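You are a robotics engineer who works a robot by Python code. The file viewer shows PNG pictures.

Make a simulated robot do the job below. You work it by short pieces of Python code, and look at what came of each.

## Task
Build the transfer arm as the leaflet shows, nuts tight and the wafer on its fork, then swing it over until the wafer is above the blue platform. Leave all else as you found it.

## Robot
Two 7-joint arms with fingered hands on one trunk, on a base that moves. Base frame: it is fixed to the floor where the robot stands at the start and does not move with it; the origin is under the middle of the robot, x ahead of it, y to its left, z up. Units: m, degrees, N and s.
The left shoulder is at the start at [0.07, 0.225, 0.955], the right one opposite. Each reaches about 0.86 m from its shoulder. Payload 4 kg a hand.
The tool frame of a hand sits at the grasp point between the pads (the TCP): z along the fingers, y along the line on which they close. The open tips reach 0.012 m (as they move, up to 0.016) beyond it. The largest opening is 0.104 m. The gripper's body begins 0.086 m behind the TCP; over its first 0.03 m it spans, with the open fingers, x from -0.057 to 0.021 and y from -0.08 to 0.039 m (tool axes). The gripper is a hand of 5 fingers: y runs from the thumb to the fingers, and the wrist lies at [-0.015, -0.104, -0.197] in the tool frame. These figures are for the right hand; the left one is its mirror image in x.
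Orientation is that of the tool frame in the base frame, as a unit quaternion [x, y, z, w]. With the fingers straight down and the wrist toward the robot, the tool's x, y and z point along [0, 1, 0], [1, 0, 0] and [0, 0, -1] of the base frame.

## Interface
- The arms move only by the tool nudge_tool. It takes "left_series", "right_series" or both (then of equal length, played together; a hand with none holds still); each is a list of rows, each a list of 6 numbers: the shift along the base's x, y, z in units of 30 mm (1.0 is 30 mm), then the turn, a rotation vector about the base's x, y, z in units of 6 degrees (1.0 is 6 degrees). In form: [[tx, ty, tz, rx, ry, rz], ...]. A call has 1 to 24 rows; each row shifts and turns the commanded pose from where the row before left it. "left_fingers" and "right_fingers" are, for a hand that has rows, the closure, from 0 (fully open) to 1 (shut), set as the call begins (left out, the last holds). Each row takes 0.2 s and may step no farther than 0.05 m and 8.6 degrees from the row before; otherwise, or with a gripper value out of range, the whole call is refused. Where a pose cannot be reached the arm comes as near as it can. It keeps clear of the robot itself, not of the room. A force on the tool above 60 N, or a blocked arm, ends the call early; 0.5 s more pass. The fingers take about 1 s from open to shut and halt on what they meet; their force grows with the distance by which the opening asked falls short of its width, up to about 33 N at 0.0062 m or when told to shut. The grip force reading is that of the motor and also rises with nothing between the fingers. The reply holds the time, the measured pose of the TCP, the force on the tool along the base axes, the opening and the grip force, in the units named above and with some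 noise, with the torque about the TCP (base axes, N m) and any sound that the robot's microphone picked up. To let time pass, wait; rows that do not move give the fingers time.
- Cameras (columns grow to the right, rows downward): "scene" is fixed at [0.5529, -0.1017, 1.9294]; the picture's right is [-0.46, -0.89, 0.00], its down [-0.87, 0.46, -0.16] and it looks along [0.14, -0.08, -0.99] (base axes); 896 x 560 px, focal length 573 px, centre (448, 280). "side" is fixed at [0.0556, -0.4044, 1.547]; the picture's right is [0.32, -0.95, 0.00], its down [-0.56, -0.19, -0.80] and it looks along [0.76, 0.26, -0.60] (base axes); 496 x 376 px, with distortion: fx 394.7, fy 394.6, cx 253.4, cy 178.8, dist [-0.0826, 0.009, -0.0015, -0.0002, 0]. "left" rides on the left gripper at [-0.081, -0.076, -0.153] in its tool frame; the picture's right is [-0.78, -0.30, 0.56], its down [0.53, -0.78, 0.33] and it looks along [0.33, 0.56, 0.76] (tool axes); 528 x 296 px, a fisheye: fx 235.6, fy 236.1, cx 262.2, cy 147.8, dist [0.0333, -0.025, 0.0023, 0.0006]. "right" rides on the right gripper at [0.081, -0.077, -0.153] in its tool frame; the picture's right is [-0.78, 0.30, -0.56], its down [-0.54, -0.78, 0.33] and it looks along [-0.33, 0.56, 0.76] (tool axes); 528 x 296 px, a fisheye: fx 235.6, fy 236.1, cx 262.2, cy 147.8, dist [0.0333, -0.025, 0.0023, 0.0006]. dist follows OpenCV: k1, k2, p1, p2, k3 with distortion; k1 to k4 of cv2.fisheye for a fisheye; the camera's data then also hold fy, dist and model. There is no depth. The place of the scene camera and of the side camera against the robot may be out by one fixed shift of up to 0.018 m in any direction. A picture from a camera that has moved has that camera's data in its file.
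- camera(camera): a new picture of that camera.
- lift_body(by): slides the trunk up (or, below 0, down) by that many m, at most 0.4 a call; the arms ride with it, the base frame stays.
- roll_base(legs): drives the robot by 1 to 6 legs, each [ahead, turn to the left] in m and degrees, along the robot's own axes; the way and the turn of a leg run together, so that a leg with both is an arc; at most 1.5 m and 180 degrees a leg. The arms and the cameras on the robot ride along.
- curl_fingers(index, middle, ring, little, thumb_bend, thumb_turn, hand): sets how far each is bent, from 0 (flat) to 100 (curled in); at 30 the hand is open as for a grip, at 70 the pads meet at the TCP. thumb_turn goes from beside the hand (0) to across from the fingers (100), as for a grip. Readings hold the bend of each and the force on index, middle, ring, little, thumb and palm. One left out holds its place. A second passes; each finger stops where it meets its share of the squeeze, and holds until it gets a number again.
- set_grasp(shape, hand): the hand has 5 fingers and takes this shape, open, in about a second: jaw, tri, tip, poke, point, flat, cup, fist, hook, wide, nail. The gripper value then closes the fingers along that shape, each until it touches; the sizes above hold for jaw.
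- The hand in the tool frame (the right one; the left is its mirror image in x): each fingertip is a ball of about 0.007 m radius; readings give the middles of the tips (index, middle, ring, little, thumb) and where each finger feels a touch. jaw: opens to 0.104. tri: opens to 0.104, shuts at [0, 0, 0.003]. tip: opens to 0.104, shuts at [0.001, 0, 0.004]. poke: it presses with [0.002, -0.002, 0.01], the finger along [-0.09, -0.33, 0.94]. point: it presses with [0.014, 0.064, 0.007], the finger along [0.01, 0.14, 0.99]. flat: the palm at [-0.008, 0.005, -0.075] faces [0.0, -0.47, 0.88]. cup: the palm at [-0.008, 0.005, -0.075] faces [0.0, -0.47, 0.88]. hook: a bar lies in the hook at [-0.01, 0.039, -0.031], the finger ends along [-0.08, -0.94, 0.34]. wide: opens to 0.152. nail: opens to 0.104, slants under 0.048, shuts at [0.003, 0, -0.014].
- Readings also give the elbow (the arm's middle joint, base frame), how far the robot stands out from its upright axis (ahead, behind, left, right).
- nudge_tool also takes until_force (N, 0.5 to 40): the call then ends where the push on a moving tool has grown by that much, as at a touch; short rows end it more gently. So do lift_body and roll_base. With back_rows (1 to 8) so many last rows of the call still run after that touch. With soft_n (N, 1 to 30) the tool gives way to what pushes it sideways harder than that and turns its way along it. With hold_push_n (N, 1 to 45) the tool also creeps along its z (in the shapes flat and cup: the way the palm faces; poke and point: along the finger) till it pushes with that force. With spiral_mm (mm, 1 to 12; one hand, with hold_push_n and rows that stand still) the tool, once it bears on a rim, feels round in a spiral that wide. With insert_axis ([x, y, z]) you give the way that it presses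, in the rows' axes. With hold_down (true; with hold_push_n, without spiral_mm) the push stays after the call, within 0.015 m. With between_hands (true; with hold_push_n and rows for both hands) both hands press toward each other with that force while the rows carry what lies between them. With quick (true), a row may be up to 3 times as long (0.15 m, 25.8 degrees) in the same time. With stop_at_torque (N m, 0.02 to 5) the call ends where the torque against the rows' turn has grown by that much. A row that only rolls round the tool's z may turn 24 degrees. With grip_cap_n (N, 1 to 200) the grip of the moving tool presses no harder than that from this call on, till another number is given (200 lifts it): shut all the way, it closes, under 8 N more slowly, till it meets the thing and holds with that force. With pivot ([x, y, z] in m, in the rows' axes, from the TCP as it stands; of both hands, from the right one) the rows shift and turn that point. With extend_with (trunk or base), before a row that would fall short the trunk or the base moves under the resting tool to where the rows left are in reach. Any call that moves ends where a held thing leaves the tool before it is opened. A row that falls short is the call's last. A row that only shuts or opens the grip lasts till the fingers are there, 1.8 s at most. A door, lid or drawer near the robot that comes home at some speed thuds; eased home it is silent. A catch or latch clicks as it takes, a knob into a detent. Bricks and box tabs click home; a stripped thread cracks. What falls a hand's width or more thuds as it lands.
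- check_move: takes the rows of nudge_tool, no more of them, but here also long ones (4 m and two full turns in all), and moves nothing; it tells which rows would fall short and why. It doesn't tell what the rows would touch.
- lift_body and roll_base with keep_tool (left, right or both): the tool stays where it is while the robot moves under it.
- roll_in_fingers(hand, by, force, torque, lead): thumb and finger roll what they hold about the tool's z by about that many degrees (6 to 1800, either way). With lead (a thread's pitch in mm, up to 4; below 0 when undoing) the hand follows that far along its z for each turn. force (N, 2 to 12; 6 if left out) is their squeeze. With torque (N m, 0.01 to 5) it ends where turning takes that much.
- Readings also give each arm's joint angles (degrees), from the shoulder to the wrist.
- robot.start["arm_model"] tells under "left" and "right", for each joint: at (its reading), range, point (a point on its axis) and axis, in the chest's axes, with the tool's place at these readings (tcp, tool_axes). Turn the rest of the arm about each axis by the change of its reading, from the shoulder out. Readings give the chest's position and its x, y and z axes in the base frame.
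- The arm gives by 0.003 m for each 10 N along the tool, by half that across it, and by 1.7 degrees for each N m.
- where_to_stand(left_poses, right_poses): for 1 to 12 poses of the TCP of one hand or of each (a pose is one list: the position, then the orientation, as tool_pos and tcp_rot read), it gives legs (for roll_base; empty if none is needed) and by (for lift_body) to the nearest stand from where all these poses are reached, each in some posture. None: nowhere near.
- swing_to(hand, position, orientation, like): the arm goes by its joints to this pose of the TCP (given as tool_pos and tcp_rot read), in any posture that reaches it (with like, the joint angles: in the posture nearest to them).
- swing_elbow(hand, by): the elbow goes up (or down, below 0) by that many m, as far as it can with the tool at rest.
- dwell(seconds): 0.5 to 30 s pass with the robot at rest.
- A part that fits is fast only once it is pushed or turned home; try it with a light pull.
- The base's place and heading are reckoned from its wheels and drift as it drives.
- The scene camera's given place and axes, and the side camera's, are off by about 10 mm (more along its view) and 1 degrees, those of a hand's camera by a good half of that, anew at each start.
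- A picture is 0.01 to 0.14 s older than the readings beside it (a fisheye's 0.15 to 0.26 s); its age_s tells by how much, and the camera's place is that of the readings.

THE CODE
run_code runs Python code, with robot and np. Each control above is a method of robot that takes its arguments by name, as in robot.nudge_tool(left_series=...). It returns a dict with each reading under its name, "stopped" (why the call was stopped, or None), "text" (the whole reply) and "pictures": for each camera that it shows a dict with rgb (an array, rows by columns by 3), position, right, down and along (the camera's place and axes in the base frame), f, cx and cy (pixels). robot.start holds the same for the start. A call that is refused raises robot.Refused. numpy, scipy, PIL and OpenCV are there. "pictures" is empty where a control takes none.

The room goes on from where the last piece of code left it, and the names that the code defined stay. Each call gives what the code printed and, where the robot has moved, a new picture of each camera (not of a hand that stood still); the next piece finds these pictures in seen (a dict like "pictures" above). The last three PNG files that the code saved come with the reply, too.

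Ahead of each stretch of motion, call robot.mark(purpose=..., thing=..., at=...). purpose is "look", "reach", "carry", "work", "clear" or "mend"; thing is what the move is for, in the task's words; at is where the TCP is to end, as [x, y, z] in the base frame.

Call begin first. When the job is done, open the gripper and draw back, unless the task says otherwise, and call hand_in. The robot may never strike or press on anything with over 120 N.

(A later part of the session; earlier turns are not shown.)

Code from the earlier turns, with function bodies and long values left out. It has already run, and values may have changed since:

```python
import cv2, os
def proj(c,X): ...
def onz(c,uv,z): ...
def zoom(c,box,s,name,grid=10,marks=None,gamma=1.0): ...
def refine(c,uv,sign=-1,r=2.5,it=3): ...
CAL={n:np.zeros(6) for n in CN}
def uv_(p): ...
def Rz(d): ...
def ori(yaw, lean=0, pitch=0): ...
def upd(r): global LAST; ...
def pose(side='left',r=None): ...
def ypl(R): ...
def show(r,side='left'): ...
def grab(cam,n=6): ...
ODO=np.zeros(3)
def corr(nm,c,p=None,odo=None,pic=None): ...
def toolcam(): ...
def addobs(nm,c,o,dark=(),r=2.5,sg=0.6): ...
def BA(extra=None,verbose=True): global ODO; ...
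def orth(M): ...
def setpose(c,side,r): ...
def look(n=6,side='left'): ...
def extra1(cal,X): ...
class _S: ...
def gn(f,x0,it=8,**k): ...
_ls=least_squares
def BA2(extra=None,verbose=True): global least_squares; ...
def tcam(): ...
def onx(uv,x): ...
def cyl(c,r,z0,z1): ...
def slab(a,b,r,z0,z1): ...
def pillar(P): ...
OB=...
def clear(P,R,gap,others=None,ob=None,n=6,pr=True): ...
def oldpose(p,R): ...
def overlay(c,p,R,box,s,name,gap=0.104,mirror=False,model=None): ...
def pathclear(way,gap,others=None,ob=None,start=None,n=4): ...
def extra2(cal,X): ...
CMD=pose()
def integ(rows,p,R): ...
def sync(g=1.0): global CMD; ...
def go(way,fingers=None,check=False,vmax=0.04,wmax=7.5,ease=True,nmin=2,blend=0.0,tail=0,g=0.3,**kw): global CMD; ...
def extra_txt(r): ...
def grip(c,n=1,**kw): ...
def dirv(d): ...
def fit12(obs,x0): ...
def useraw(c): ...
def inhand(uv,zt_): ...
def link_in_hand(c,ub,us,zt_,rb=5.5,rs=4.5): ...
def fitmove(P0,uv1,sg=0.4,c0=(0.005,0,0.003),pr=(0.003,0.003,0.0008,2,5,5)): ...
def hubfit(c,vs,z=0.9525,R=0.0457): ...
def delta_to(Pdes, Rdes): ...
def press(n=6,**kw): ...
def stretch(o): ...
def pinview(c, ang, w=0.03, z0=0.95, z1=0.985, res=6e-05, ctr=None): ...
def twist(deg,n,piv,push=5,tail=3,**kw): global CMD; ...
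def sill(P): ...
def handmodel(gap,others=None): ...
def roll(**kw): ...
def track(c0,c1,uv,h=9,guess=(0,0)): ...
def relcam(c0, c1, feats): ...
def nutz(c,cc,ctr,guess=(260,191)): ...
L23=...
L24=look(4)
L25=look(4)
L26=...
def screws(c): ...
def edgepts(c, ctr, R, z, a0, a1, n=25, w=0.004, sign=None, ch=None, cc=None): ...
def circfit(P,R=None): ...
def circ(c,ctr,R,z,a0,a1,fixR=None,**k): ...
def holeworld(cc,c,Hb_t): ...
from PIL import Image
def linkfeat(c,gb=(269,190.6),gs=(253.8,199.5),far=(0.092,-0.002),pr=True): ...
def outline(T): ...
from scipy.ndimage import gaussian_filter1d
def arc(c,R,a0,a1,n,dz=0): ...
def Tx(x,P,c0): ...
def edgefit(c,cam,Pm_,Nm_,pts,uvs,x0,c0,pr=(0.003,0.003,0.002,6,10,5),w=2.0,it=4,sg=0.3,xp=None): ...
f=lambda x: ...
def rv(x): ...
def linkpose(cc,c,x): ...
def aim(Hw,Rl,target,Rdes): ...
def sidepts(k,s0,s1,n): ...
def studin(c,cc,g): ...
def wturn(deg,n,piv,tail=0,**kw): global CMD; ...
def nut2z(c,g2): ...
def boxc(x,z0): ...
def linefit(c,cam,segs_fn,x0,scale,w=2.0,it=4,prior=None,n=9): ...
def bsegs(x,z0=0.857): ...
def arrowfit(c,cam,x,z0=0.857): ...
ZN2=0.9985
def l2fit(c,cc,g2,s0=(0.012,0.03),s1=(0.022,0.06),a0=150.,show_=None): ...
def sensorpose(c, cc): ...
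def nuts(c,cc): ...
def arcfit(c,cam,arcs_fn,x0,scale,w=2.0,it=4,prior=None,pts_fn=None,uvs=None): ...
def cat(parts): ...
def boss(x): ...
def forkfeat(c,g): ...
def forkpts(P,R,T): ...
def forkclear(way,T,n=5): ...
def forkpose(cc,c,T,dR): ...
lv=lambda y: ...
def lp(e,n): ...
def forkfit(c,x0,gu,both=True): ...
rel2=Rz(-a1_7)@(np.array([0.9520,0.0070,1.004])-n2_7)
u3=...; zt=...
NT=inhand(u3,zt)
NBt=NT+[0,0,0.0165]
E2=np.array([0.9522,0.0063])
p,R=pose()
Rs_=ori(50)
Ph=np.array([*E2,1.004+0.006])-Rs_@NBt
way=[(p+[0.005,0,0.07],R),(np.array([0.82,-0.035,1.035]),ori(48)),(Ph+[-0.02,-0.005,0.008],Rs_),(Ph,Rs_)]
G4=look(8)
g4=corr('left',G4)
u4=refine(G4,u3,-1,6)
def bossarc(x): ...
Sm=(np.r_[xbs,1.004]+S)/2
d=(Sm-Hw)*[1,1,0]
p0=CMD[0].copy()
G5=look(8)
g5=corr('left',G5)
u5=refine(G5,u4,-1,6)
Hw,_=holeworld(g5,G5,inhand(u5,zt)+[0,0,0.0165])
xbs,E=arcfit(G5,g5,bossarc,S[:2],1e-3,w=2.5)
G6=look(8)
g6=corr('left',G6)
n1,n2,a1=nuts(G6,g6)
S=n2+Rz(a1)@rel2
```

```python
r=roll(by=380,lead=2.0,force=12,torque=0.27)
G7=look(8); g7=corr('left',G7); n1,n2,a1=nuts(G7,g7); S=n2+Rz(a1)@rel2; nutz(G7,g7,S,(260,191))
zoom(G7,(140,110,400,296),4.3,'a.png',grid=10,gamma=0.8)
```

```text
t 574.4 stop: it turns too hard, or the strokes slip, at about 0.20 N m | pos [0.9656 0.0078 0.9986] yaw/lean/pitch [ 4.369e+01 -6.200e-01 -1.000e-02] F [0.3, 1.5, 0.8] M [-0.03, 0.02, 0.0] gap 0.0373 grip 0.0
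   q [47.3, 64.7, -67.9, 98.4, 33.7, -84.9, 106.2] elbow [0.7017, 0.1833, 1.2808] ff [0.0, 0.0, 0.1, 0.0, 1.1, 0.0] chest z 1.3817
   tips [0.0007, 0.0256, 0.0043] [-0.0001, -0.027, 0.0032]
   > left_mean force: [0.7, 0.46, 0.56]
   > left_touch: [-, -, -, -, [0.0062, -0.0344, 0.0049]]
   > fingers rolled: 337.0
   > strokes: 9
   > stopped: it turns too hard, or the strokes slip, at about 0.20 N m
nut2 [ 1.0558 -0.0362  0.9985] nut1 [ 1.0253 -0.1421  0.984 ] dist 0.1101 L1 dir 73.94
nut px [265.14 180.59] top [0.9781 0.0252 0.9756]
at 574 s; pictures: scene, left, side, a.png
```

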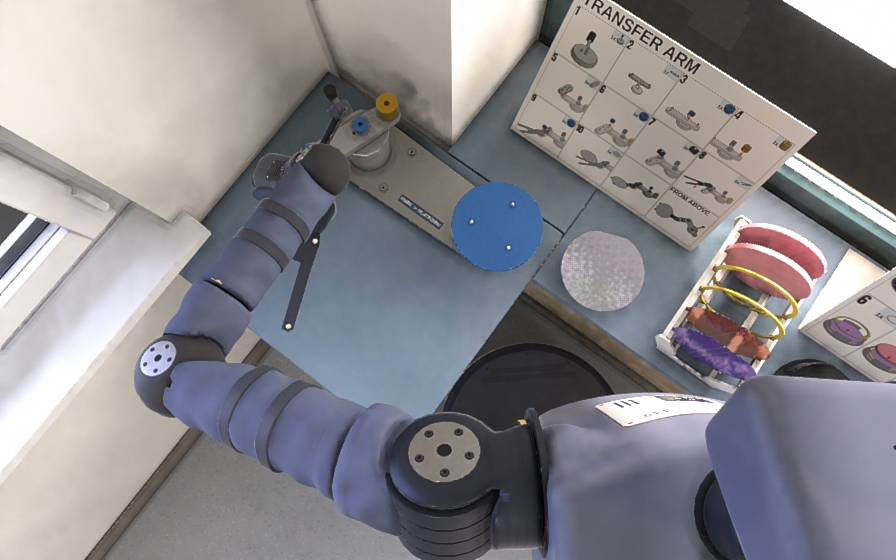

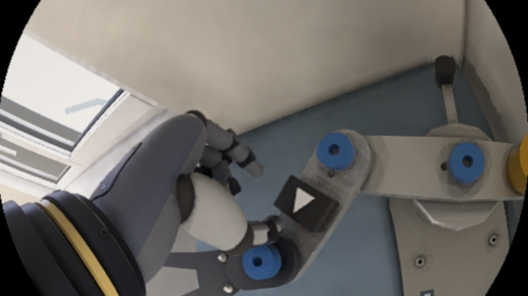

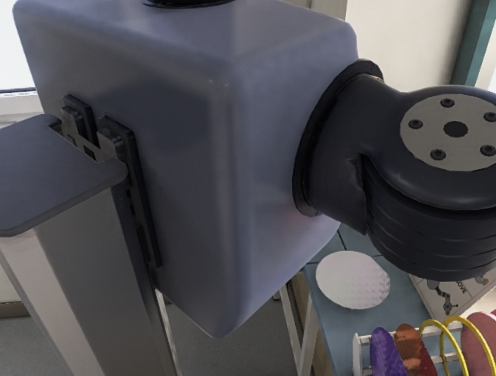

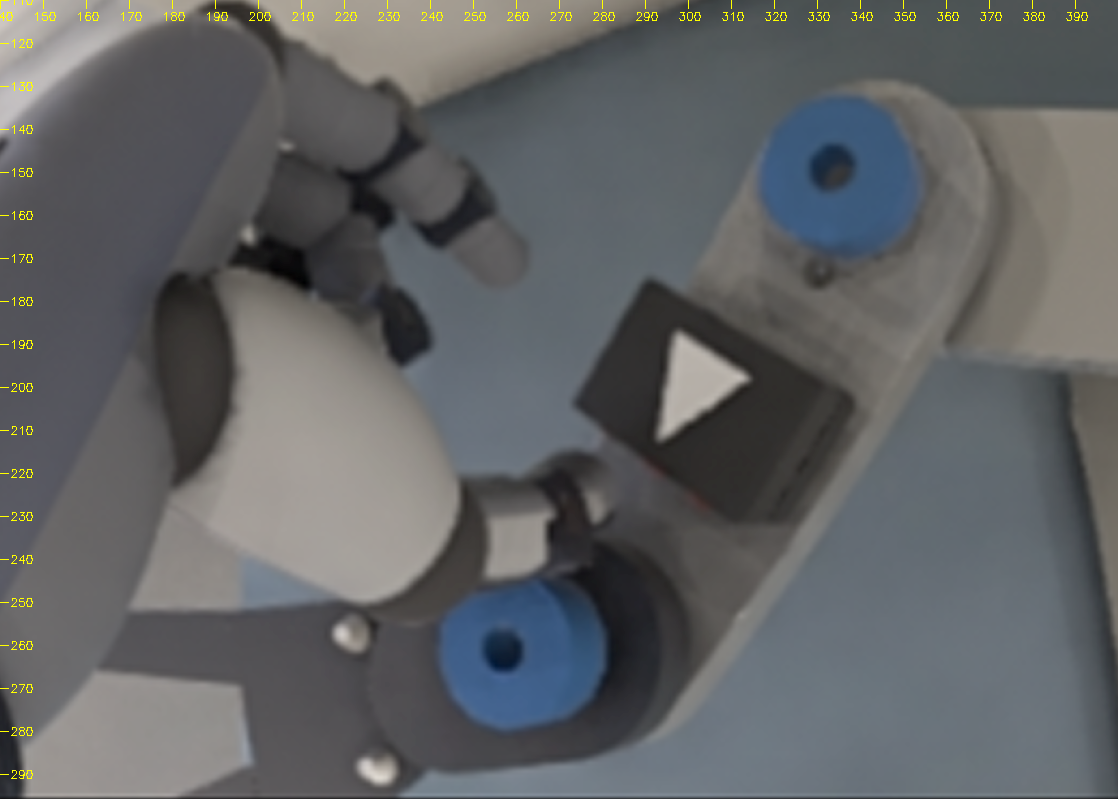

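```python
n1=onz(g7,refine(G7,(466,162),-1,6.5),0.984); n2=onz(g7,refine(G7,(333.5,149),-1,6.5),ZN2); a1=np.degrees(np.arctan2(*(n2-n1)[1::-1])); print(n1,n2,a1,np.linalg.norm((n2-n1)[:2]))
S=n2+Rz(a1)@rel2; N3=nutz(G7,g7,S,(257,261)); print(S)
ZN3=1.0095
p,R=pose(); Rt=ori(45); Pt=np.array([S[0],S[1],1.0065])
print(R.T@(S-p))
Sx=grab('scene',6); zoom(Sx,(230,60,450,340),4,'s.png',grid=20,gamma=0.8)
```

```text
[ 1.02534492 -0.14206699  0.984     ] [ 1.01328619 -0.04243884  0.9985    ] 96.90136159746638 0.10035528328944462
nut px [257.01 261.48] top [ 0.9163 -0.0169  1.0098]
[ 0.91719104 -0.01639027  1.004     ]
[ 0.01600711 -0.05171398 -0.00521472]
at 574 s; pictures: s.png
```

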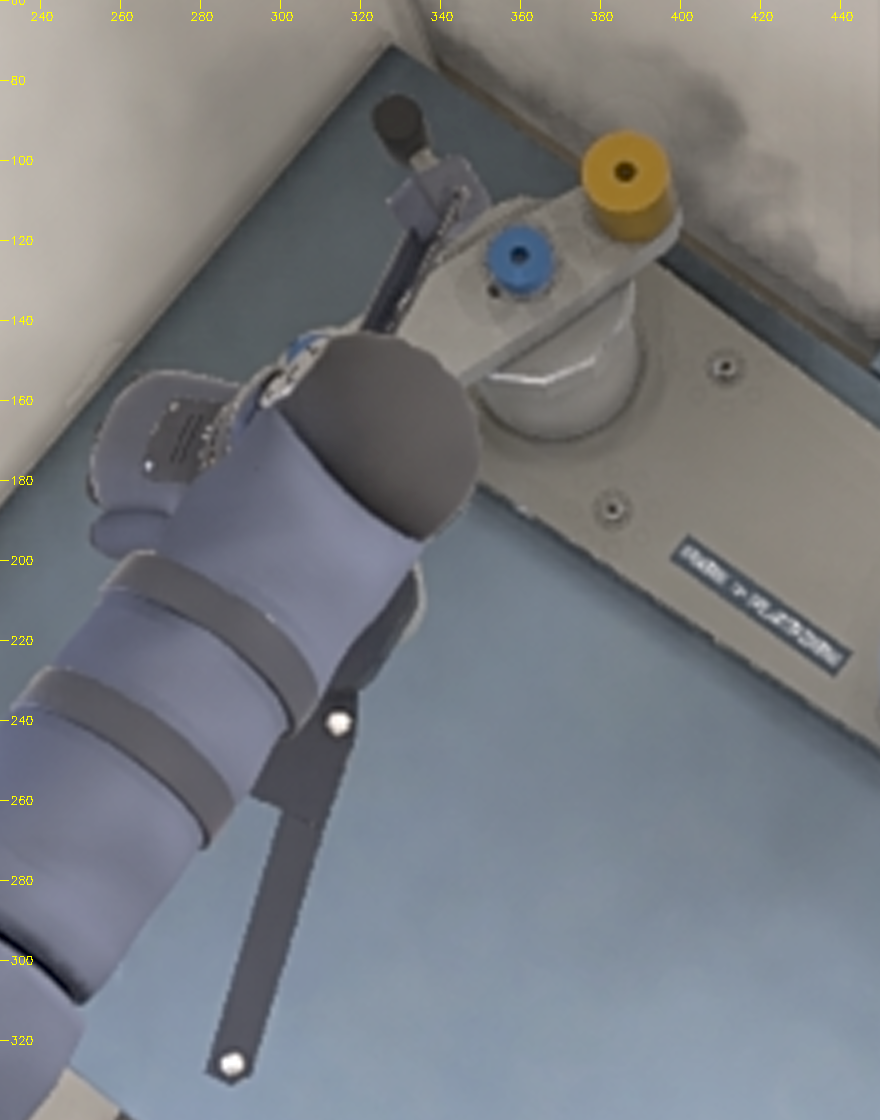

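```python
robot.mark(purpose='mend',thing='blue nut',at=[float(x) for x in Pt])
r=go([(CMD[0]+R[:,1]*0.0015+[0,0,0.012],CMD[1]),(CMD[0]+R[:,1]*0.0015+[0,0,0.036],CMD[1]),(Pt+[0,0,0.027],Rt)],vmax=0.014,blend=0.3,tail=1)
r=upd(robot.set_grasp(shape='tri',hand='left')); show(r)
H1=look(8); h1=corr('left',H1); u=refine(H1,refine(H1,proj(h1,np.array([[S[0],S[1],ZN3]]))[0],-1,7),-1,5.5); Nw=onz(h1,u,ZN3); print(u,Nw)
zoom(H1,(160,100,400,296),4.5,'a.png',grid=10,gamma=0.8,marks=[u])
```

```text
t 576.3 stop: None | pos [ 0.9164 -0.0162  1.0321] yaw/lean/pitch [44.82  0.21  0.09] F [-0.2, -0.3, 0.0] M [0.03, 0.02, -0.03] gap 0.0368 grip 0.0
   q [46.5, 66.9, -66.0, 111.6, 34.5, -94.8, 112.9] elbow [0.6922, 0.1911, 1.2875] ff [0.0, 0.1, 0.0, 0.0, 0.0, 0.1] chest z 1.3817
   meas-cmd mm [-0.8  0.2 -1.4] deg [-0.09 -0.21 -0.18]
   > left joints allow a turn about the tool's z of: [80.0, -70.0]
t 577.2 stop: None | pos [ 0.9173 -0.0167  1.0323] yaw/lean/pitch [44.82  0.15 -0.06] F [0.3, -0.2, 1.0] M [0.01, -0.02, 0.01] gap 0.1016 grip 0.2
   q [46.6, 66.9, -65.9, 111.6, 34.7, -94.8, 112.7] elbow [0.6922, 0.1911, 1.2875] ff [0.1, 0.1, 0.1, 0.1, 0.0, 0.0] chest z 1.3817
[274.6637579  198.64692338] [ 0.91657699 -0.01644772  1.0095    ]
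at 577 s; pictures: scene, left, side, a.png
```

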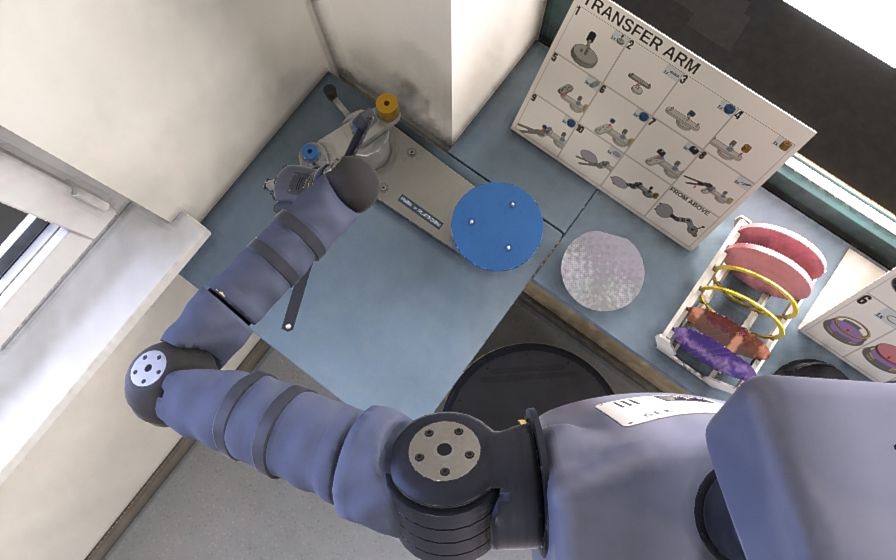

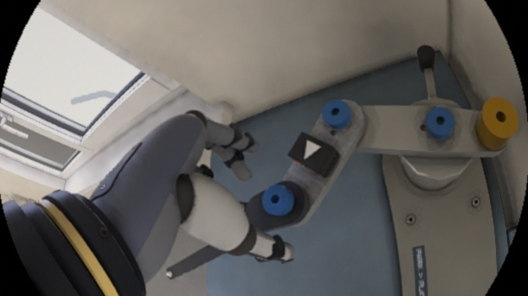

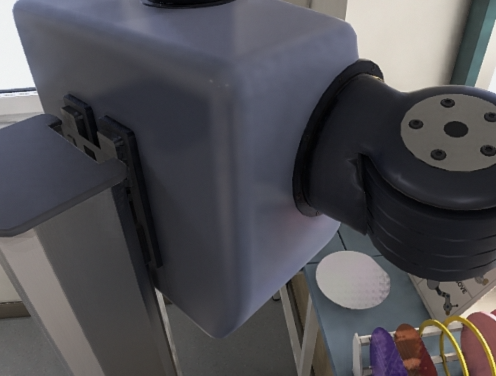

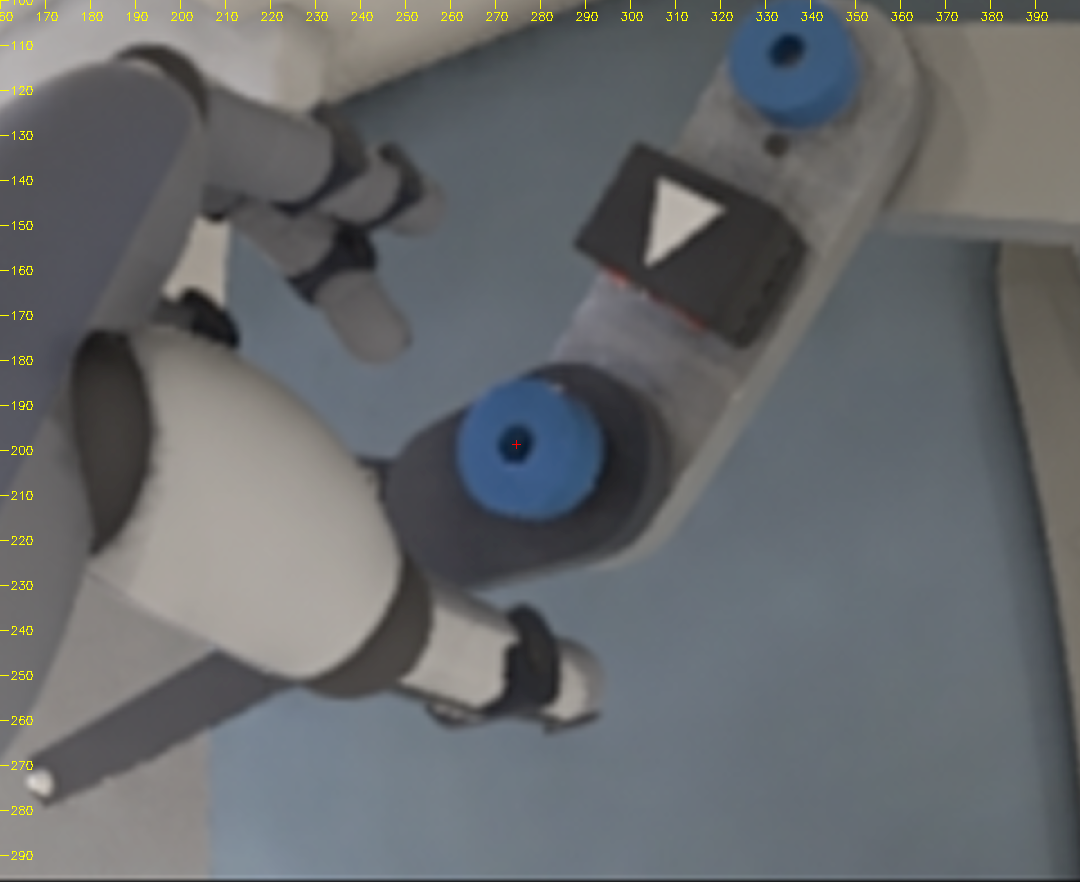

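```python
Pt=np.array([Nw[0],Nw[1],1.0070])-Rt@np.array([0.0008,0.0008,0])
t=delta_to(Pt,Rt)
r=go([(t[0]+[0,0,0.018],t[1]),t],fingers=0.55,vmax=0.006,tail=1); print(r['left_fingertips'])
H2=look(4); h2=corr('left',H2); u=refine(H2,(259,192),-1,6); p,R=pose(); h=inhand(u,p[2]-ZN3); print(u,h)
d=R@np.array([h[0]-0.0008,h[1]-0.001,0]); d[2]=1.0065-p[2]; print('corr',d)
if np.linalg.norm(d)<0.006:
    r=go([(CMD[0]+d,CMD[1])],fingers=1.0,nmin=1,ease=False,tail=6,grip_cap_n=16)
    print(r['left_fingertips'],r['left_touch'])
    H3=look(8); h3=corr('left',H3)
    def nuts2(c,cc,a0):
        n1g=np.array([1.025,-0.1422,0.984]); n2g=np.array([1.025,-0.1422,ZN2])+0.1*dirv(a0)
        g=proj(cc,np.array([n1g,n2g])); n1=onz(cc,refine(c,refine(c,g[0],-1,7),-1,6.5),0.984); n2=onz(cc,refine(c,refine(c,g[1],-1,7),-1,6.5),ZN2)
        a=np.degrees(np.arctan2(*(n2-n1)[1::-1])); print('nut2',np.round(n2,4),'nut1',np.round(n1,4),'dist',round(np.linalg.norm((n2-n1)[:2]),4),'L1 dir',round(a,2)); return n1,n2,a
    n1,n2,a1=nuts2(H3,h3,97)
    zoom(H3,(200,140,320,250),8,'a.png',grid=10,gamma=0.8)
```

```text
t 579.1 stop: None | pos [ 0.9171 -0.0188  1.0082] yaw/lean/pitch [44.82  0.15 -0.06] F [0.6, -1.0, 0.0] M [-0.01, 0.0, -0.04] gap 0.0457 grip 0.0
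   q [44.5, 65.5, -66.9, 109.5, 32.4, -92.7, 114.0] elbow [0.6938, 0.1872, 1.2767] ff [0.0, 0.1, 0.1, 0.1, 0.0, 0.0] chest z 1.3817
   meas-cmd mm [ 0.9 -1.6  0.4] deg [-0.27 -0.06 -0.3 ]
   > left joints allow a turn about the tool's z of: [80.0, -70.0]
[[-0.0093, 0.0301, 0.0046], [0.0096, 0.0301, 0.0048], [0.0248, -0.0073, -0.0551], [0.0363, -0.0082, -0.0614], [0.0003, -0.0314, 0.0025]]
[259.09532981 192.73978171] [ 0.00110744  0.00090621 -0.0013    ]
corr [-0.00028324  0.00015196 -0.0017    ]
t 581.0 stop: None | pos [ 0.9159 -0.0174  1.0066] yaw/lean/pitch [44.82  0.21  0.09] F [0.4, -0.2, 1.1] M [0.02, -0.02, 0.05] gap 0.0189 grip 16.0
   q [44.3, 65.4, -66.9, 109.4, 32.2, -92.5, 114.3] elbow [0.693, 0.1878, 1.2761] ff [7.8, 5.2, 0.1, 0.1, 11.9, 0.0] chest z 1.3817
   meas-cmd mm [-0.3  0.1  0.4] deg [-0.13 -0.19 -0.21]
   > left_mean force: [0.43, 0.33, 0.12]
   > left_touch: [[-0.0072, 0.0114, 0.0045], [0.007, 0.0115, 0.0037], -, -, [-0.0001, -0.0138, 0.0037]]
   > left joints allow a turn about the tool's z of: [80.0, -70.0]
[[-0.009, 0.0157, 0.0035], [0.0094, 0.0158, 0.0041], [0.0234, -0.0063, -0.0607], [0.036, -0.0084, -0.0667], [0.0001, -0.0183, 0.0031]] [[-0.0072, 0.0114, 0.0045], [0.007, 0.0115, 0.0037], None, None, [-0.0001, -0.0138, 0.0037]]
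nut2 [ 1.0125 -0.043   0.9985] nut1 [ 1.0251 -0.1427  0.984 ] dist 0.1005 L1 dir 97.21
at 581 s; pictures: scene, left, side, a.png
```

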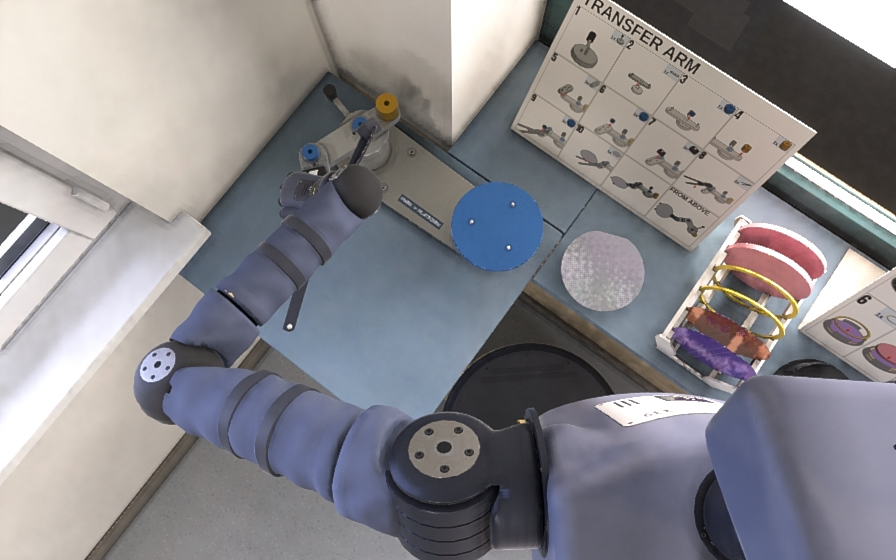

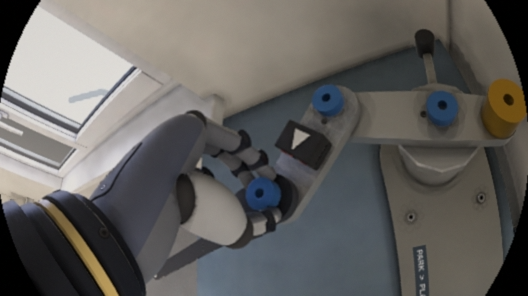

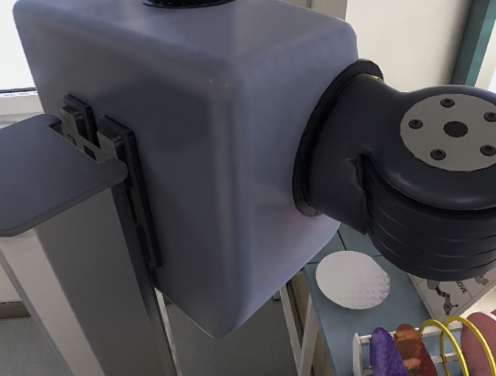

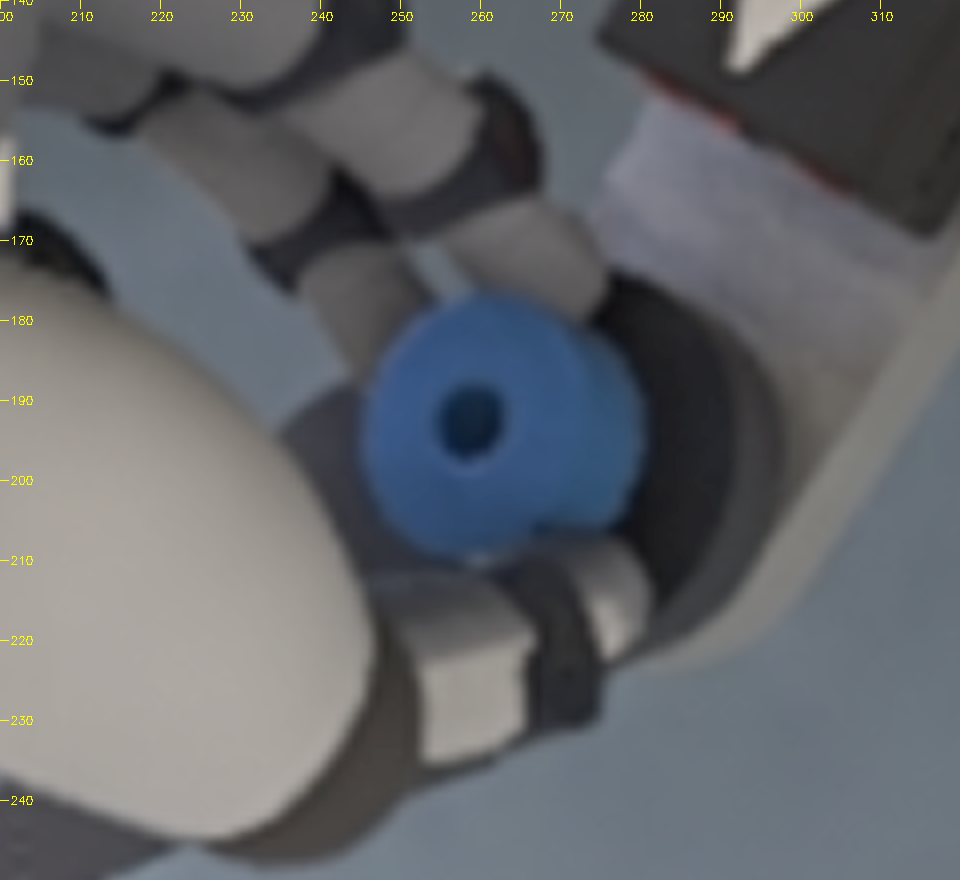

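```python
r=wturn(-(a1-81.9),9,np.array([n1[0],n1[1],CMD[0][2]]),tail=2,until_force=6)
print(r['left_fingertips'],r['left_touch'])
H4=look(6); h4=corr('left',H4); n1,n2,a1=nuts2(H4,h4,82)
```

```text
t 583.3 stop: None | pos [0.952  0.0063 1.0073] yaw/lean/pitch [29.74 -0.06  0.1 ] F [-1.1, -1.3, -0.6] M [-0.02, -0.05, 0.03] gap 0.0179 grip 16.1
   q [44.2, 70.6, -67.0, 105.0, 32.0, -76.0, 98.0] elbow [0.6765, 0.2073, 1.2938] ff [10.3, 6.6, 0.1, 0.0, 16.0, 0.0] chest z 1.3817
   > left_mean force: [-0.13, -1.23, 0.08]
   > left_touch: [[-0.0064, 0.012, 0.005], [0.0074, 0.0111, 0.0031], -, -, [0.0, -0.0143, 0.0025]]
   > left joints allow a turn about the tool's z of: [60.0, -100.0]
   > heard: click
[[-0.0088, 0.0156, 0.005], [0.0087, 0.0148, 0.0026], [0.0256, -0.0044, -0.0654], [0.0363, -0.0059, -0.0697], [0.0001, -0.0183, 0.0031]] [[-0.0064, 0.012, 0.005], [0.0074, 0.0111, 0.0031], None, None, [0.0, -0.0143, 0.0025]]
nut2 [ 1.0381 -0.0435  0.9985] nut1 [ 1.0238 -0.1433  0.984 ] dist 0.1008 L1 dir 81.87
at 583 s; pictures: scene, left, side
```

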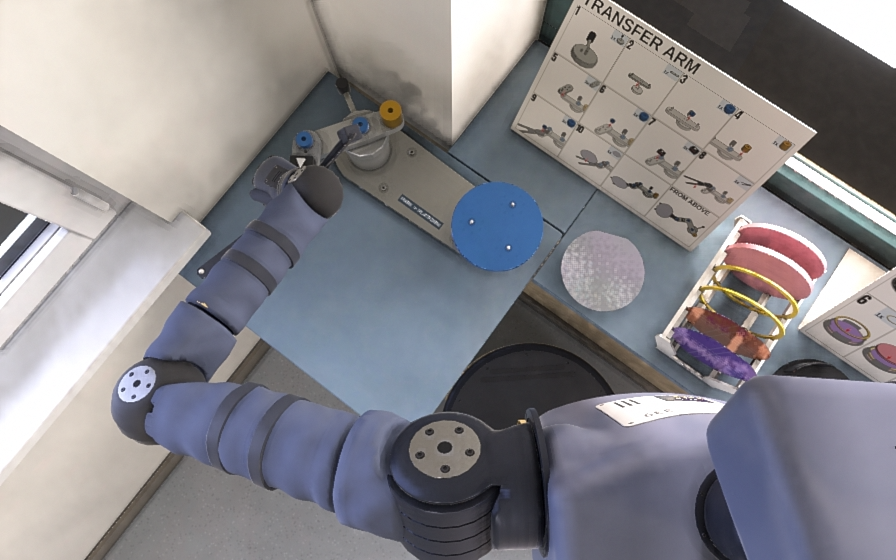

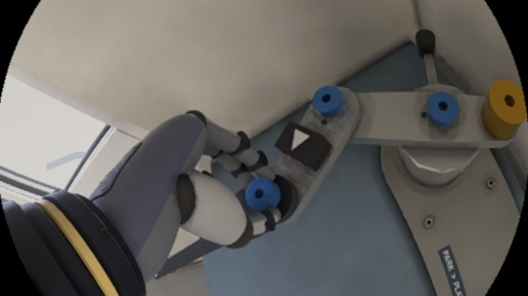

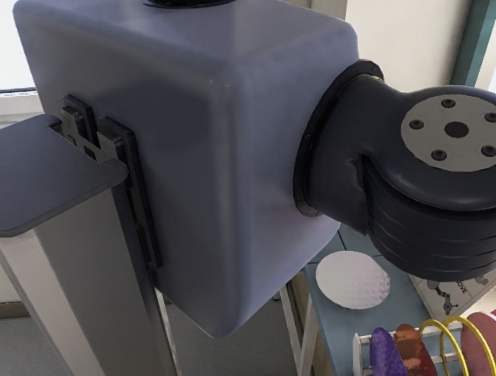

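```python
robot.mark(purpose='work',thing='blue nut',at=[float(x) for x in CMD[0]])
p,R=pose(); piv=CMD[0]+R[:,1]*(-0.0006)
r=wturn(-30,14,piv,stop_at_torque=0.3,grip_cap_n=19)
print(r['left_fingertips'],r['left_touch'])
H5=look(6); h5=corr('left',H5); n1,n2,a1=nuts2(H5,h5,82); S=n2+Rz(a1)@rel2; nutz(H5,h5,S,(259,193))
zoom(H5,(200,140,320,250),8,'a.png',grid=10,gamma=0.8)
```

```text
t 588.0 stop: None | pos [0.953  0.0074 1.0071] yaw/lean/pitch [0.49 0.   0.32] F [0.4, 3.6, 0.4] M [-0.01, -0.07, 0.3] gap 0.0172 grip 19.2
   q [42.1, 78.6, -68.3, 105.7, 35.2, -50.5, 73.1] elbow [0.6539, 0.2321, 1.3269] ff [12.6, 11.5, 0.0, 0.0, 18.2, 0.1] chest z 1.381
   > left_touch: [[-0.0082, 0.0135, 0.0044], [0.0061, 0.0114, 0.0028], -, -, [-0.001, -0.0137, 0.0029]]
   > left joints allow a turn about the tool's z of: [30.0, -130.0]
[[-0.0087, 0.016, 0.0053], [0.0096, 0.014, 0.0025], [0.0256, -0.0044, -0.0654], [0.0363, -0.0059, -0.0697], [-0.0006, -0.0197, 0.0025]] [[-0.0082, 0.0135, 0.0044], [0.0061, 0.0114, 0.0028], None, None, [-0.001, -0.0137, 0.0029]]
nut2 [ 1.039  -0.0466  0.9985] nut1 [ 1.0217 -0.146   0.984 ] dist 0.1009 L1 dir 80.15
nut px [260.53 191.7 ] top [0.9538 0.0067 1.0088]
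at 588 s; pictures: scene, left, side, a.png
```

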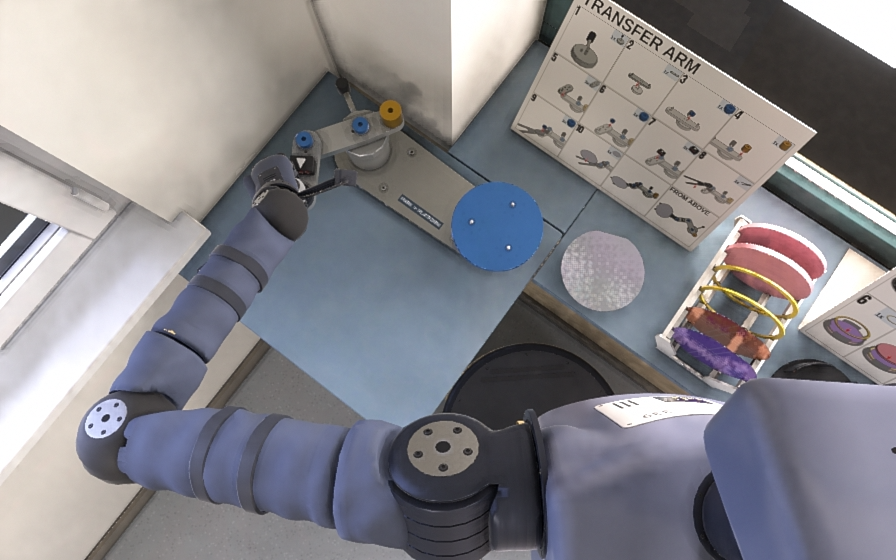

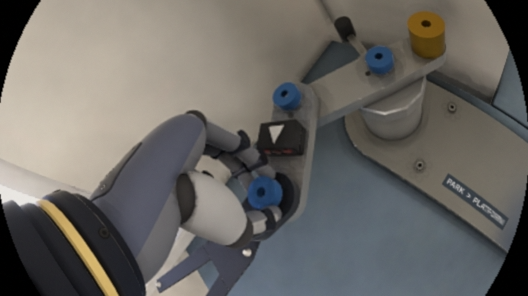

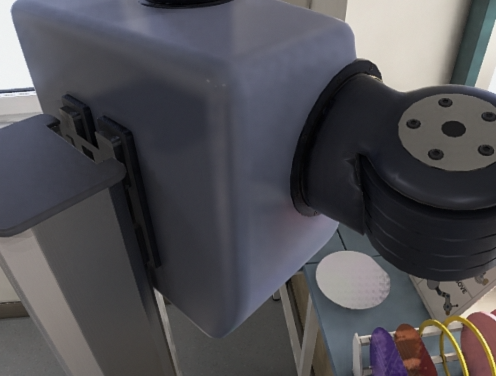

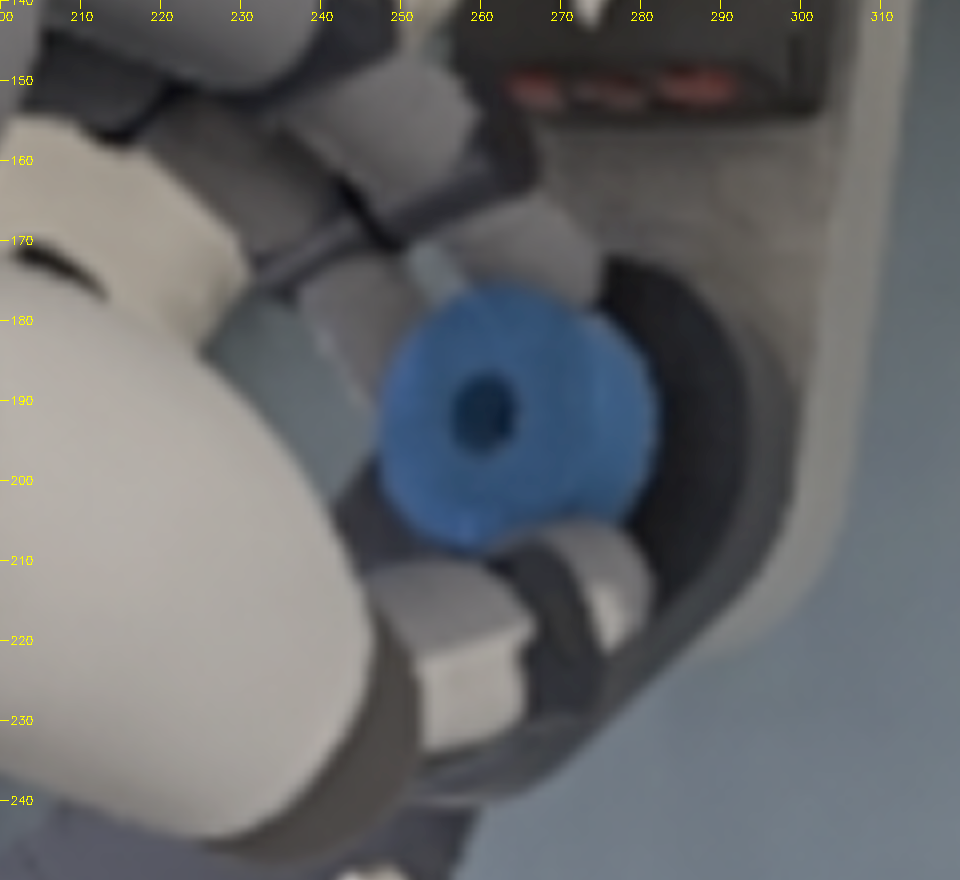

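```python
robot.mark(purpose='clear',thing='blue nut',at=[float(x) for x in CMD[0]+[0,0,0.035]])
for cap in (19,15,11):
    out=[]
    for k in range(2):
        r=upd(robot.nudge_tool(left_series=[[0.]*6]*2,grip_cap_n=cap)); out.append((r['left_moment'][2],round(sum(r['left_finger forces']),1)))
    print(cap,out)
```

```text
19 [(0.34, 42.4), (0.33, 41.9)]
15 [(0.31, 33.5), (0.29, 33.5)]
11 [(0.18, 24.1), (0.13, 22.8)]
at 592 s; pictures: scene, side
```

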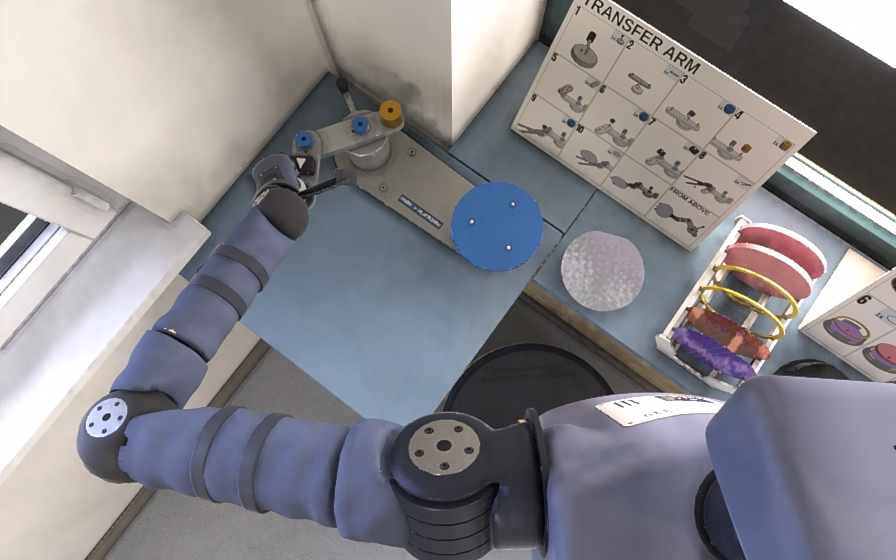

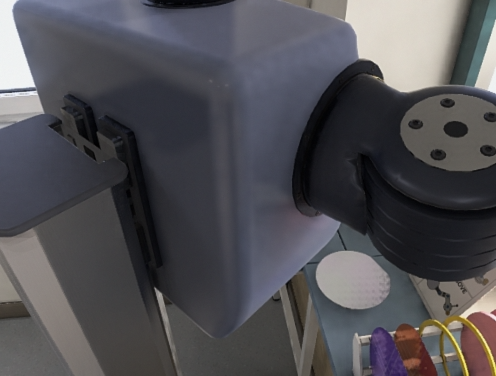

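```python
Sw=grab('scene',16); Dw=grab('side',16); Rw=grab('right',16)
zoom(Sw,(530,200,690,340),7,'s.png',grid=10)
zoom(Dw,(290,220,430,340),8,'d.png',grid=10)
zoom(Rw,(0,0,528,296),2.2,'r.png',grid=20,gamma=0.8)
print(CAL,ODO)
```

```text
{'scene': array([-0.01183594,  0.01055794, -0.00148715,  0.01705949, -0.0048738 ,
        0.00610629]), 'side': array([-0.01053147,  0.00538451, -0.00110519, -0.00101531,  0.00406549,
        0.00873689]), 'left': array([-0.00097692, -0.00175381, -0.00793903,  0.00719595,  0.00631742,
       -0.00231834]), 'right': array([-0.00028962,  0.00570994, -0.01103598,  0.0005075 , -0.00619409,
       -0.00161797])} [0.00114729 0.00854714 0.00541758]
at 592 s; pictures: s.png, d.png, r.png
```

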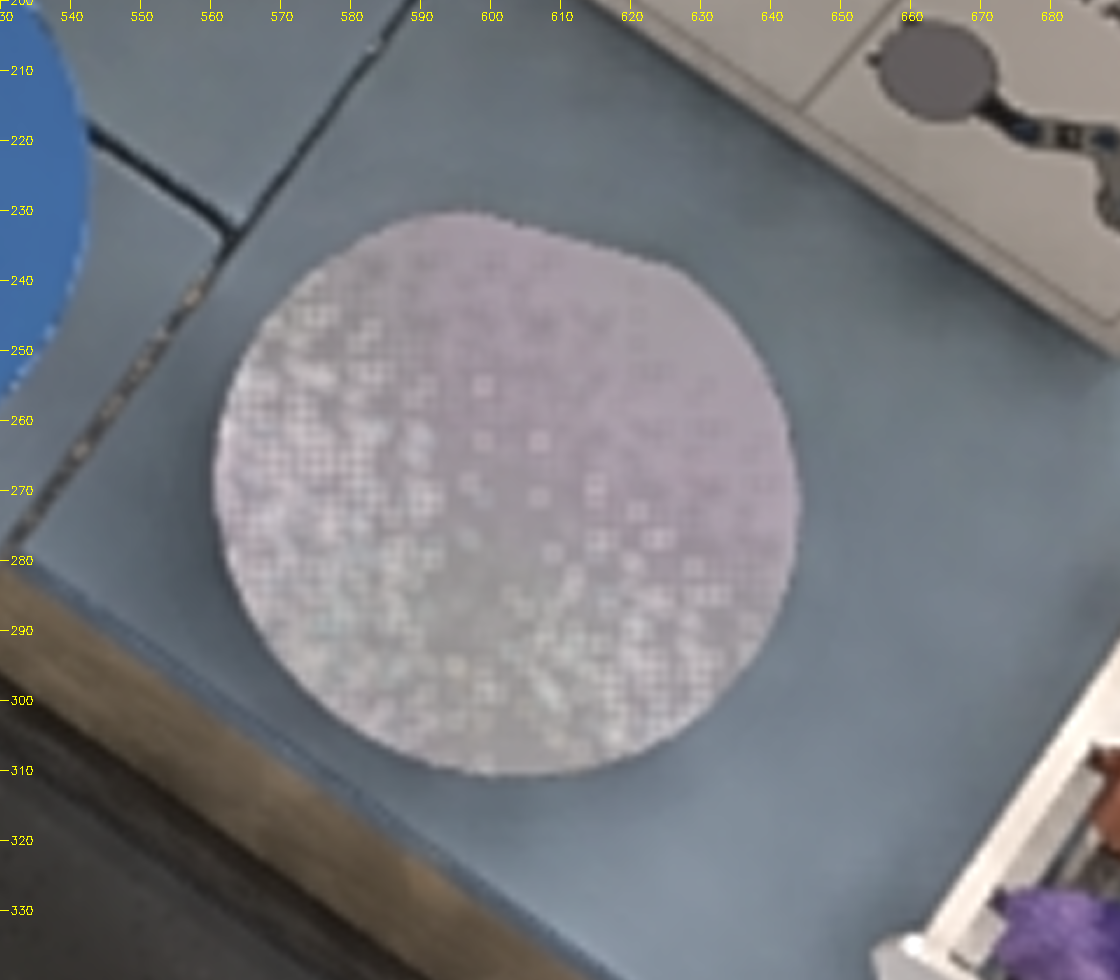

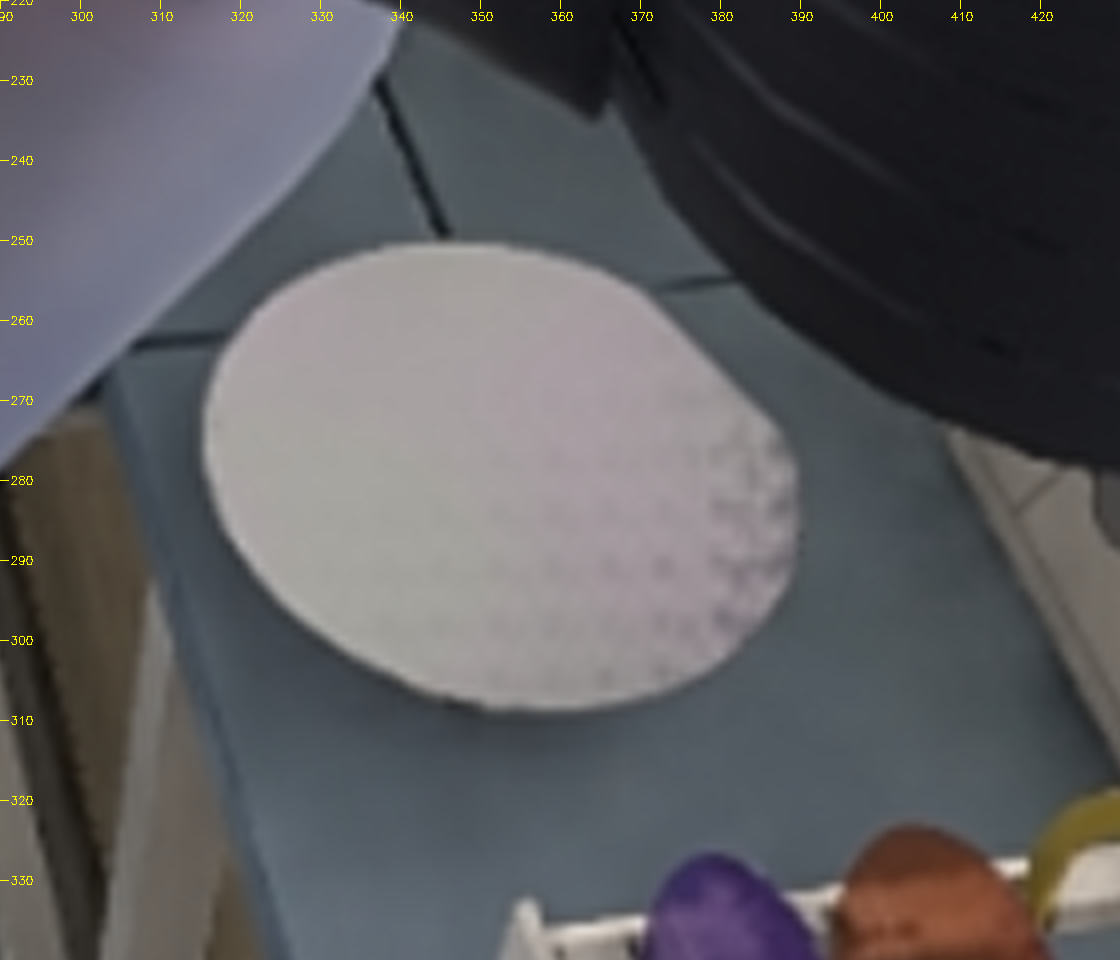

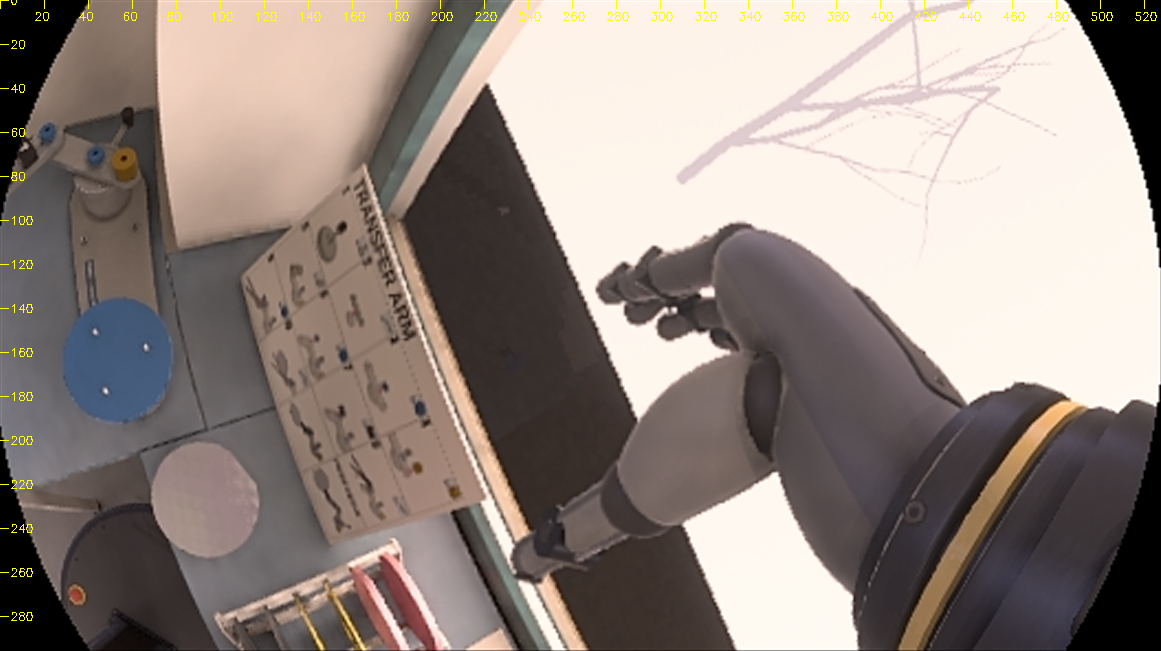

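```python
cSw=corr('scene',Sw); cDw=corr('side',Dw); cRw=corr('right',Rw)
def waferedge(c,cam,x,w=3.0,n=72,skip=None,ch=(1,-0.3,-0.3)):
    C=np.array(x[:3]); A=np.linspace(0,360,n,endpoint=False); out=[]
    for a in A:
        rr=x[3]; da=(a-x[4]+180)%360-180
        if abs(da)<30: rr=min(rr,x[5]/np.cos(np.radians(da)))
        P=C+rr*dirv(a); u=proj(cam,P[None])[0]; t=proj(cam,(P+0.001*dirv(a+90))[None])[0]-u; t/=np.linalg.norm(t); nn=np.array([t[1],-t[0]])
        if nn@(proj(cam,(P+0.001*dirv(a))[None])[0]-u)<0: nn=-nn
        ss=np.arange(-w-2,w+2.01,0.1); Q=(u+ss[:,None]*nn).astype(np.float32)
        v=cv2.remap(c['f32'],Q[:,0][None],Q[:,1][None],cv2.INTER_CUBIC)[0]; v=((v.clip(0,255)/255)**2.2*255)@np.array(ch)
        d=-gaussian_filter1d(v,5,order=1); d[np.abs(ss)>w]=0; out.append(u+ss[d.argmax()]*nn)
    return np.array(out)
def wres(cam,E,x):
    P=np.array([onz(cam,e,x[2]) for e in E])[:,:2]-x[:2]
    return np.maximum(np.linalg.norm(P,axis=1)-x[3],P@dirv(x[4])[:2]-x[5])*1000
xw=np.array([0.607,-0.42,0.908,0.075,-45,0.071])
for it in range(3):
    Es=[waferedge(c,cam,xw,w=4-it) for c,cam in[(Sw,cSw),(Dw,cDw)]]
    s=_ls(lambda x:np.r_[wres(cSw,Es[0],x),wres(cDw,Es[1],x)],xw,x_scale=[1e-3]*4+[1,1e-3],loss='soft_l1',f_scale=0.4); xw=s.x
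    print(np.round(xw,4),np.round(np.abs(s.fun).mean(),2))
for c,cam in[(Sw,cSw),(Dw,cDw),(Rw,cRw)]:
    x=xw.copy()
    for it in range(3):
        E=waferedge(c,cam,x,w=4-it); s=_ls(lambda y:wres(cam,E,np.r_[y[:2],xw[2],y[2:]]),np.r_[x[:2],x[3:]],x_scale=[1e-3]*3+[1,1e-3],loss='soft_l1',f_scale=0.4); x=np.r_[s.x[:2],xw[2],s.x[2:]]
    print(np.round(x,4),np.round(np.abs(s.fun).mean(),2))
Image.fromarray(np.vstack([np.hstack([zoom(c,(340,0,528,130),3,None,grid=20,gamma=0.7,marks=proj(corr('left',c),arc(xw[:3],xw[3],0,330,12)[0])) for c in cs]) for cs in[(L23,L24),(L25,L26)]])).save('a.png')
```

```text
[  0.604   -0.4137   0.9077   0.0748 -43.9455   0.0696] 0.38
[  0.604   -0.4138   0.9076   0.0748 -44.3205   0.0694] 0.38
[  0.604   -0.4138   0.9076   0.0748 -44.1795   0.0693] 0.37
[  0.6041  -0.4142   0.9076   0.075  -43.9054   0.0693] 0.23
[  0.6039  -0.4133   0.9076   0.0746 -44.677    0.0695] 0.26
[  0.601   -0.4161   0.9076   0.0744 -44.0946   0.0691] 0.31
at 592 s; pictures: a.png
```

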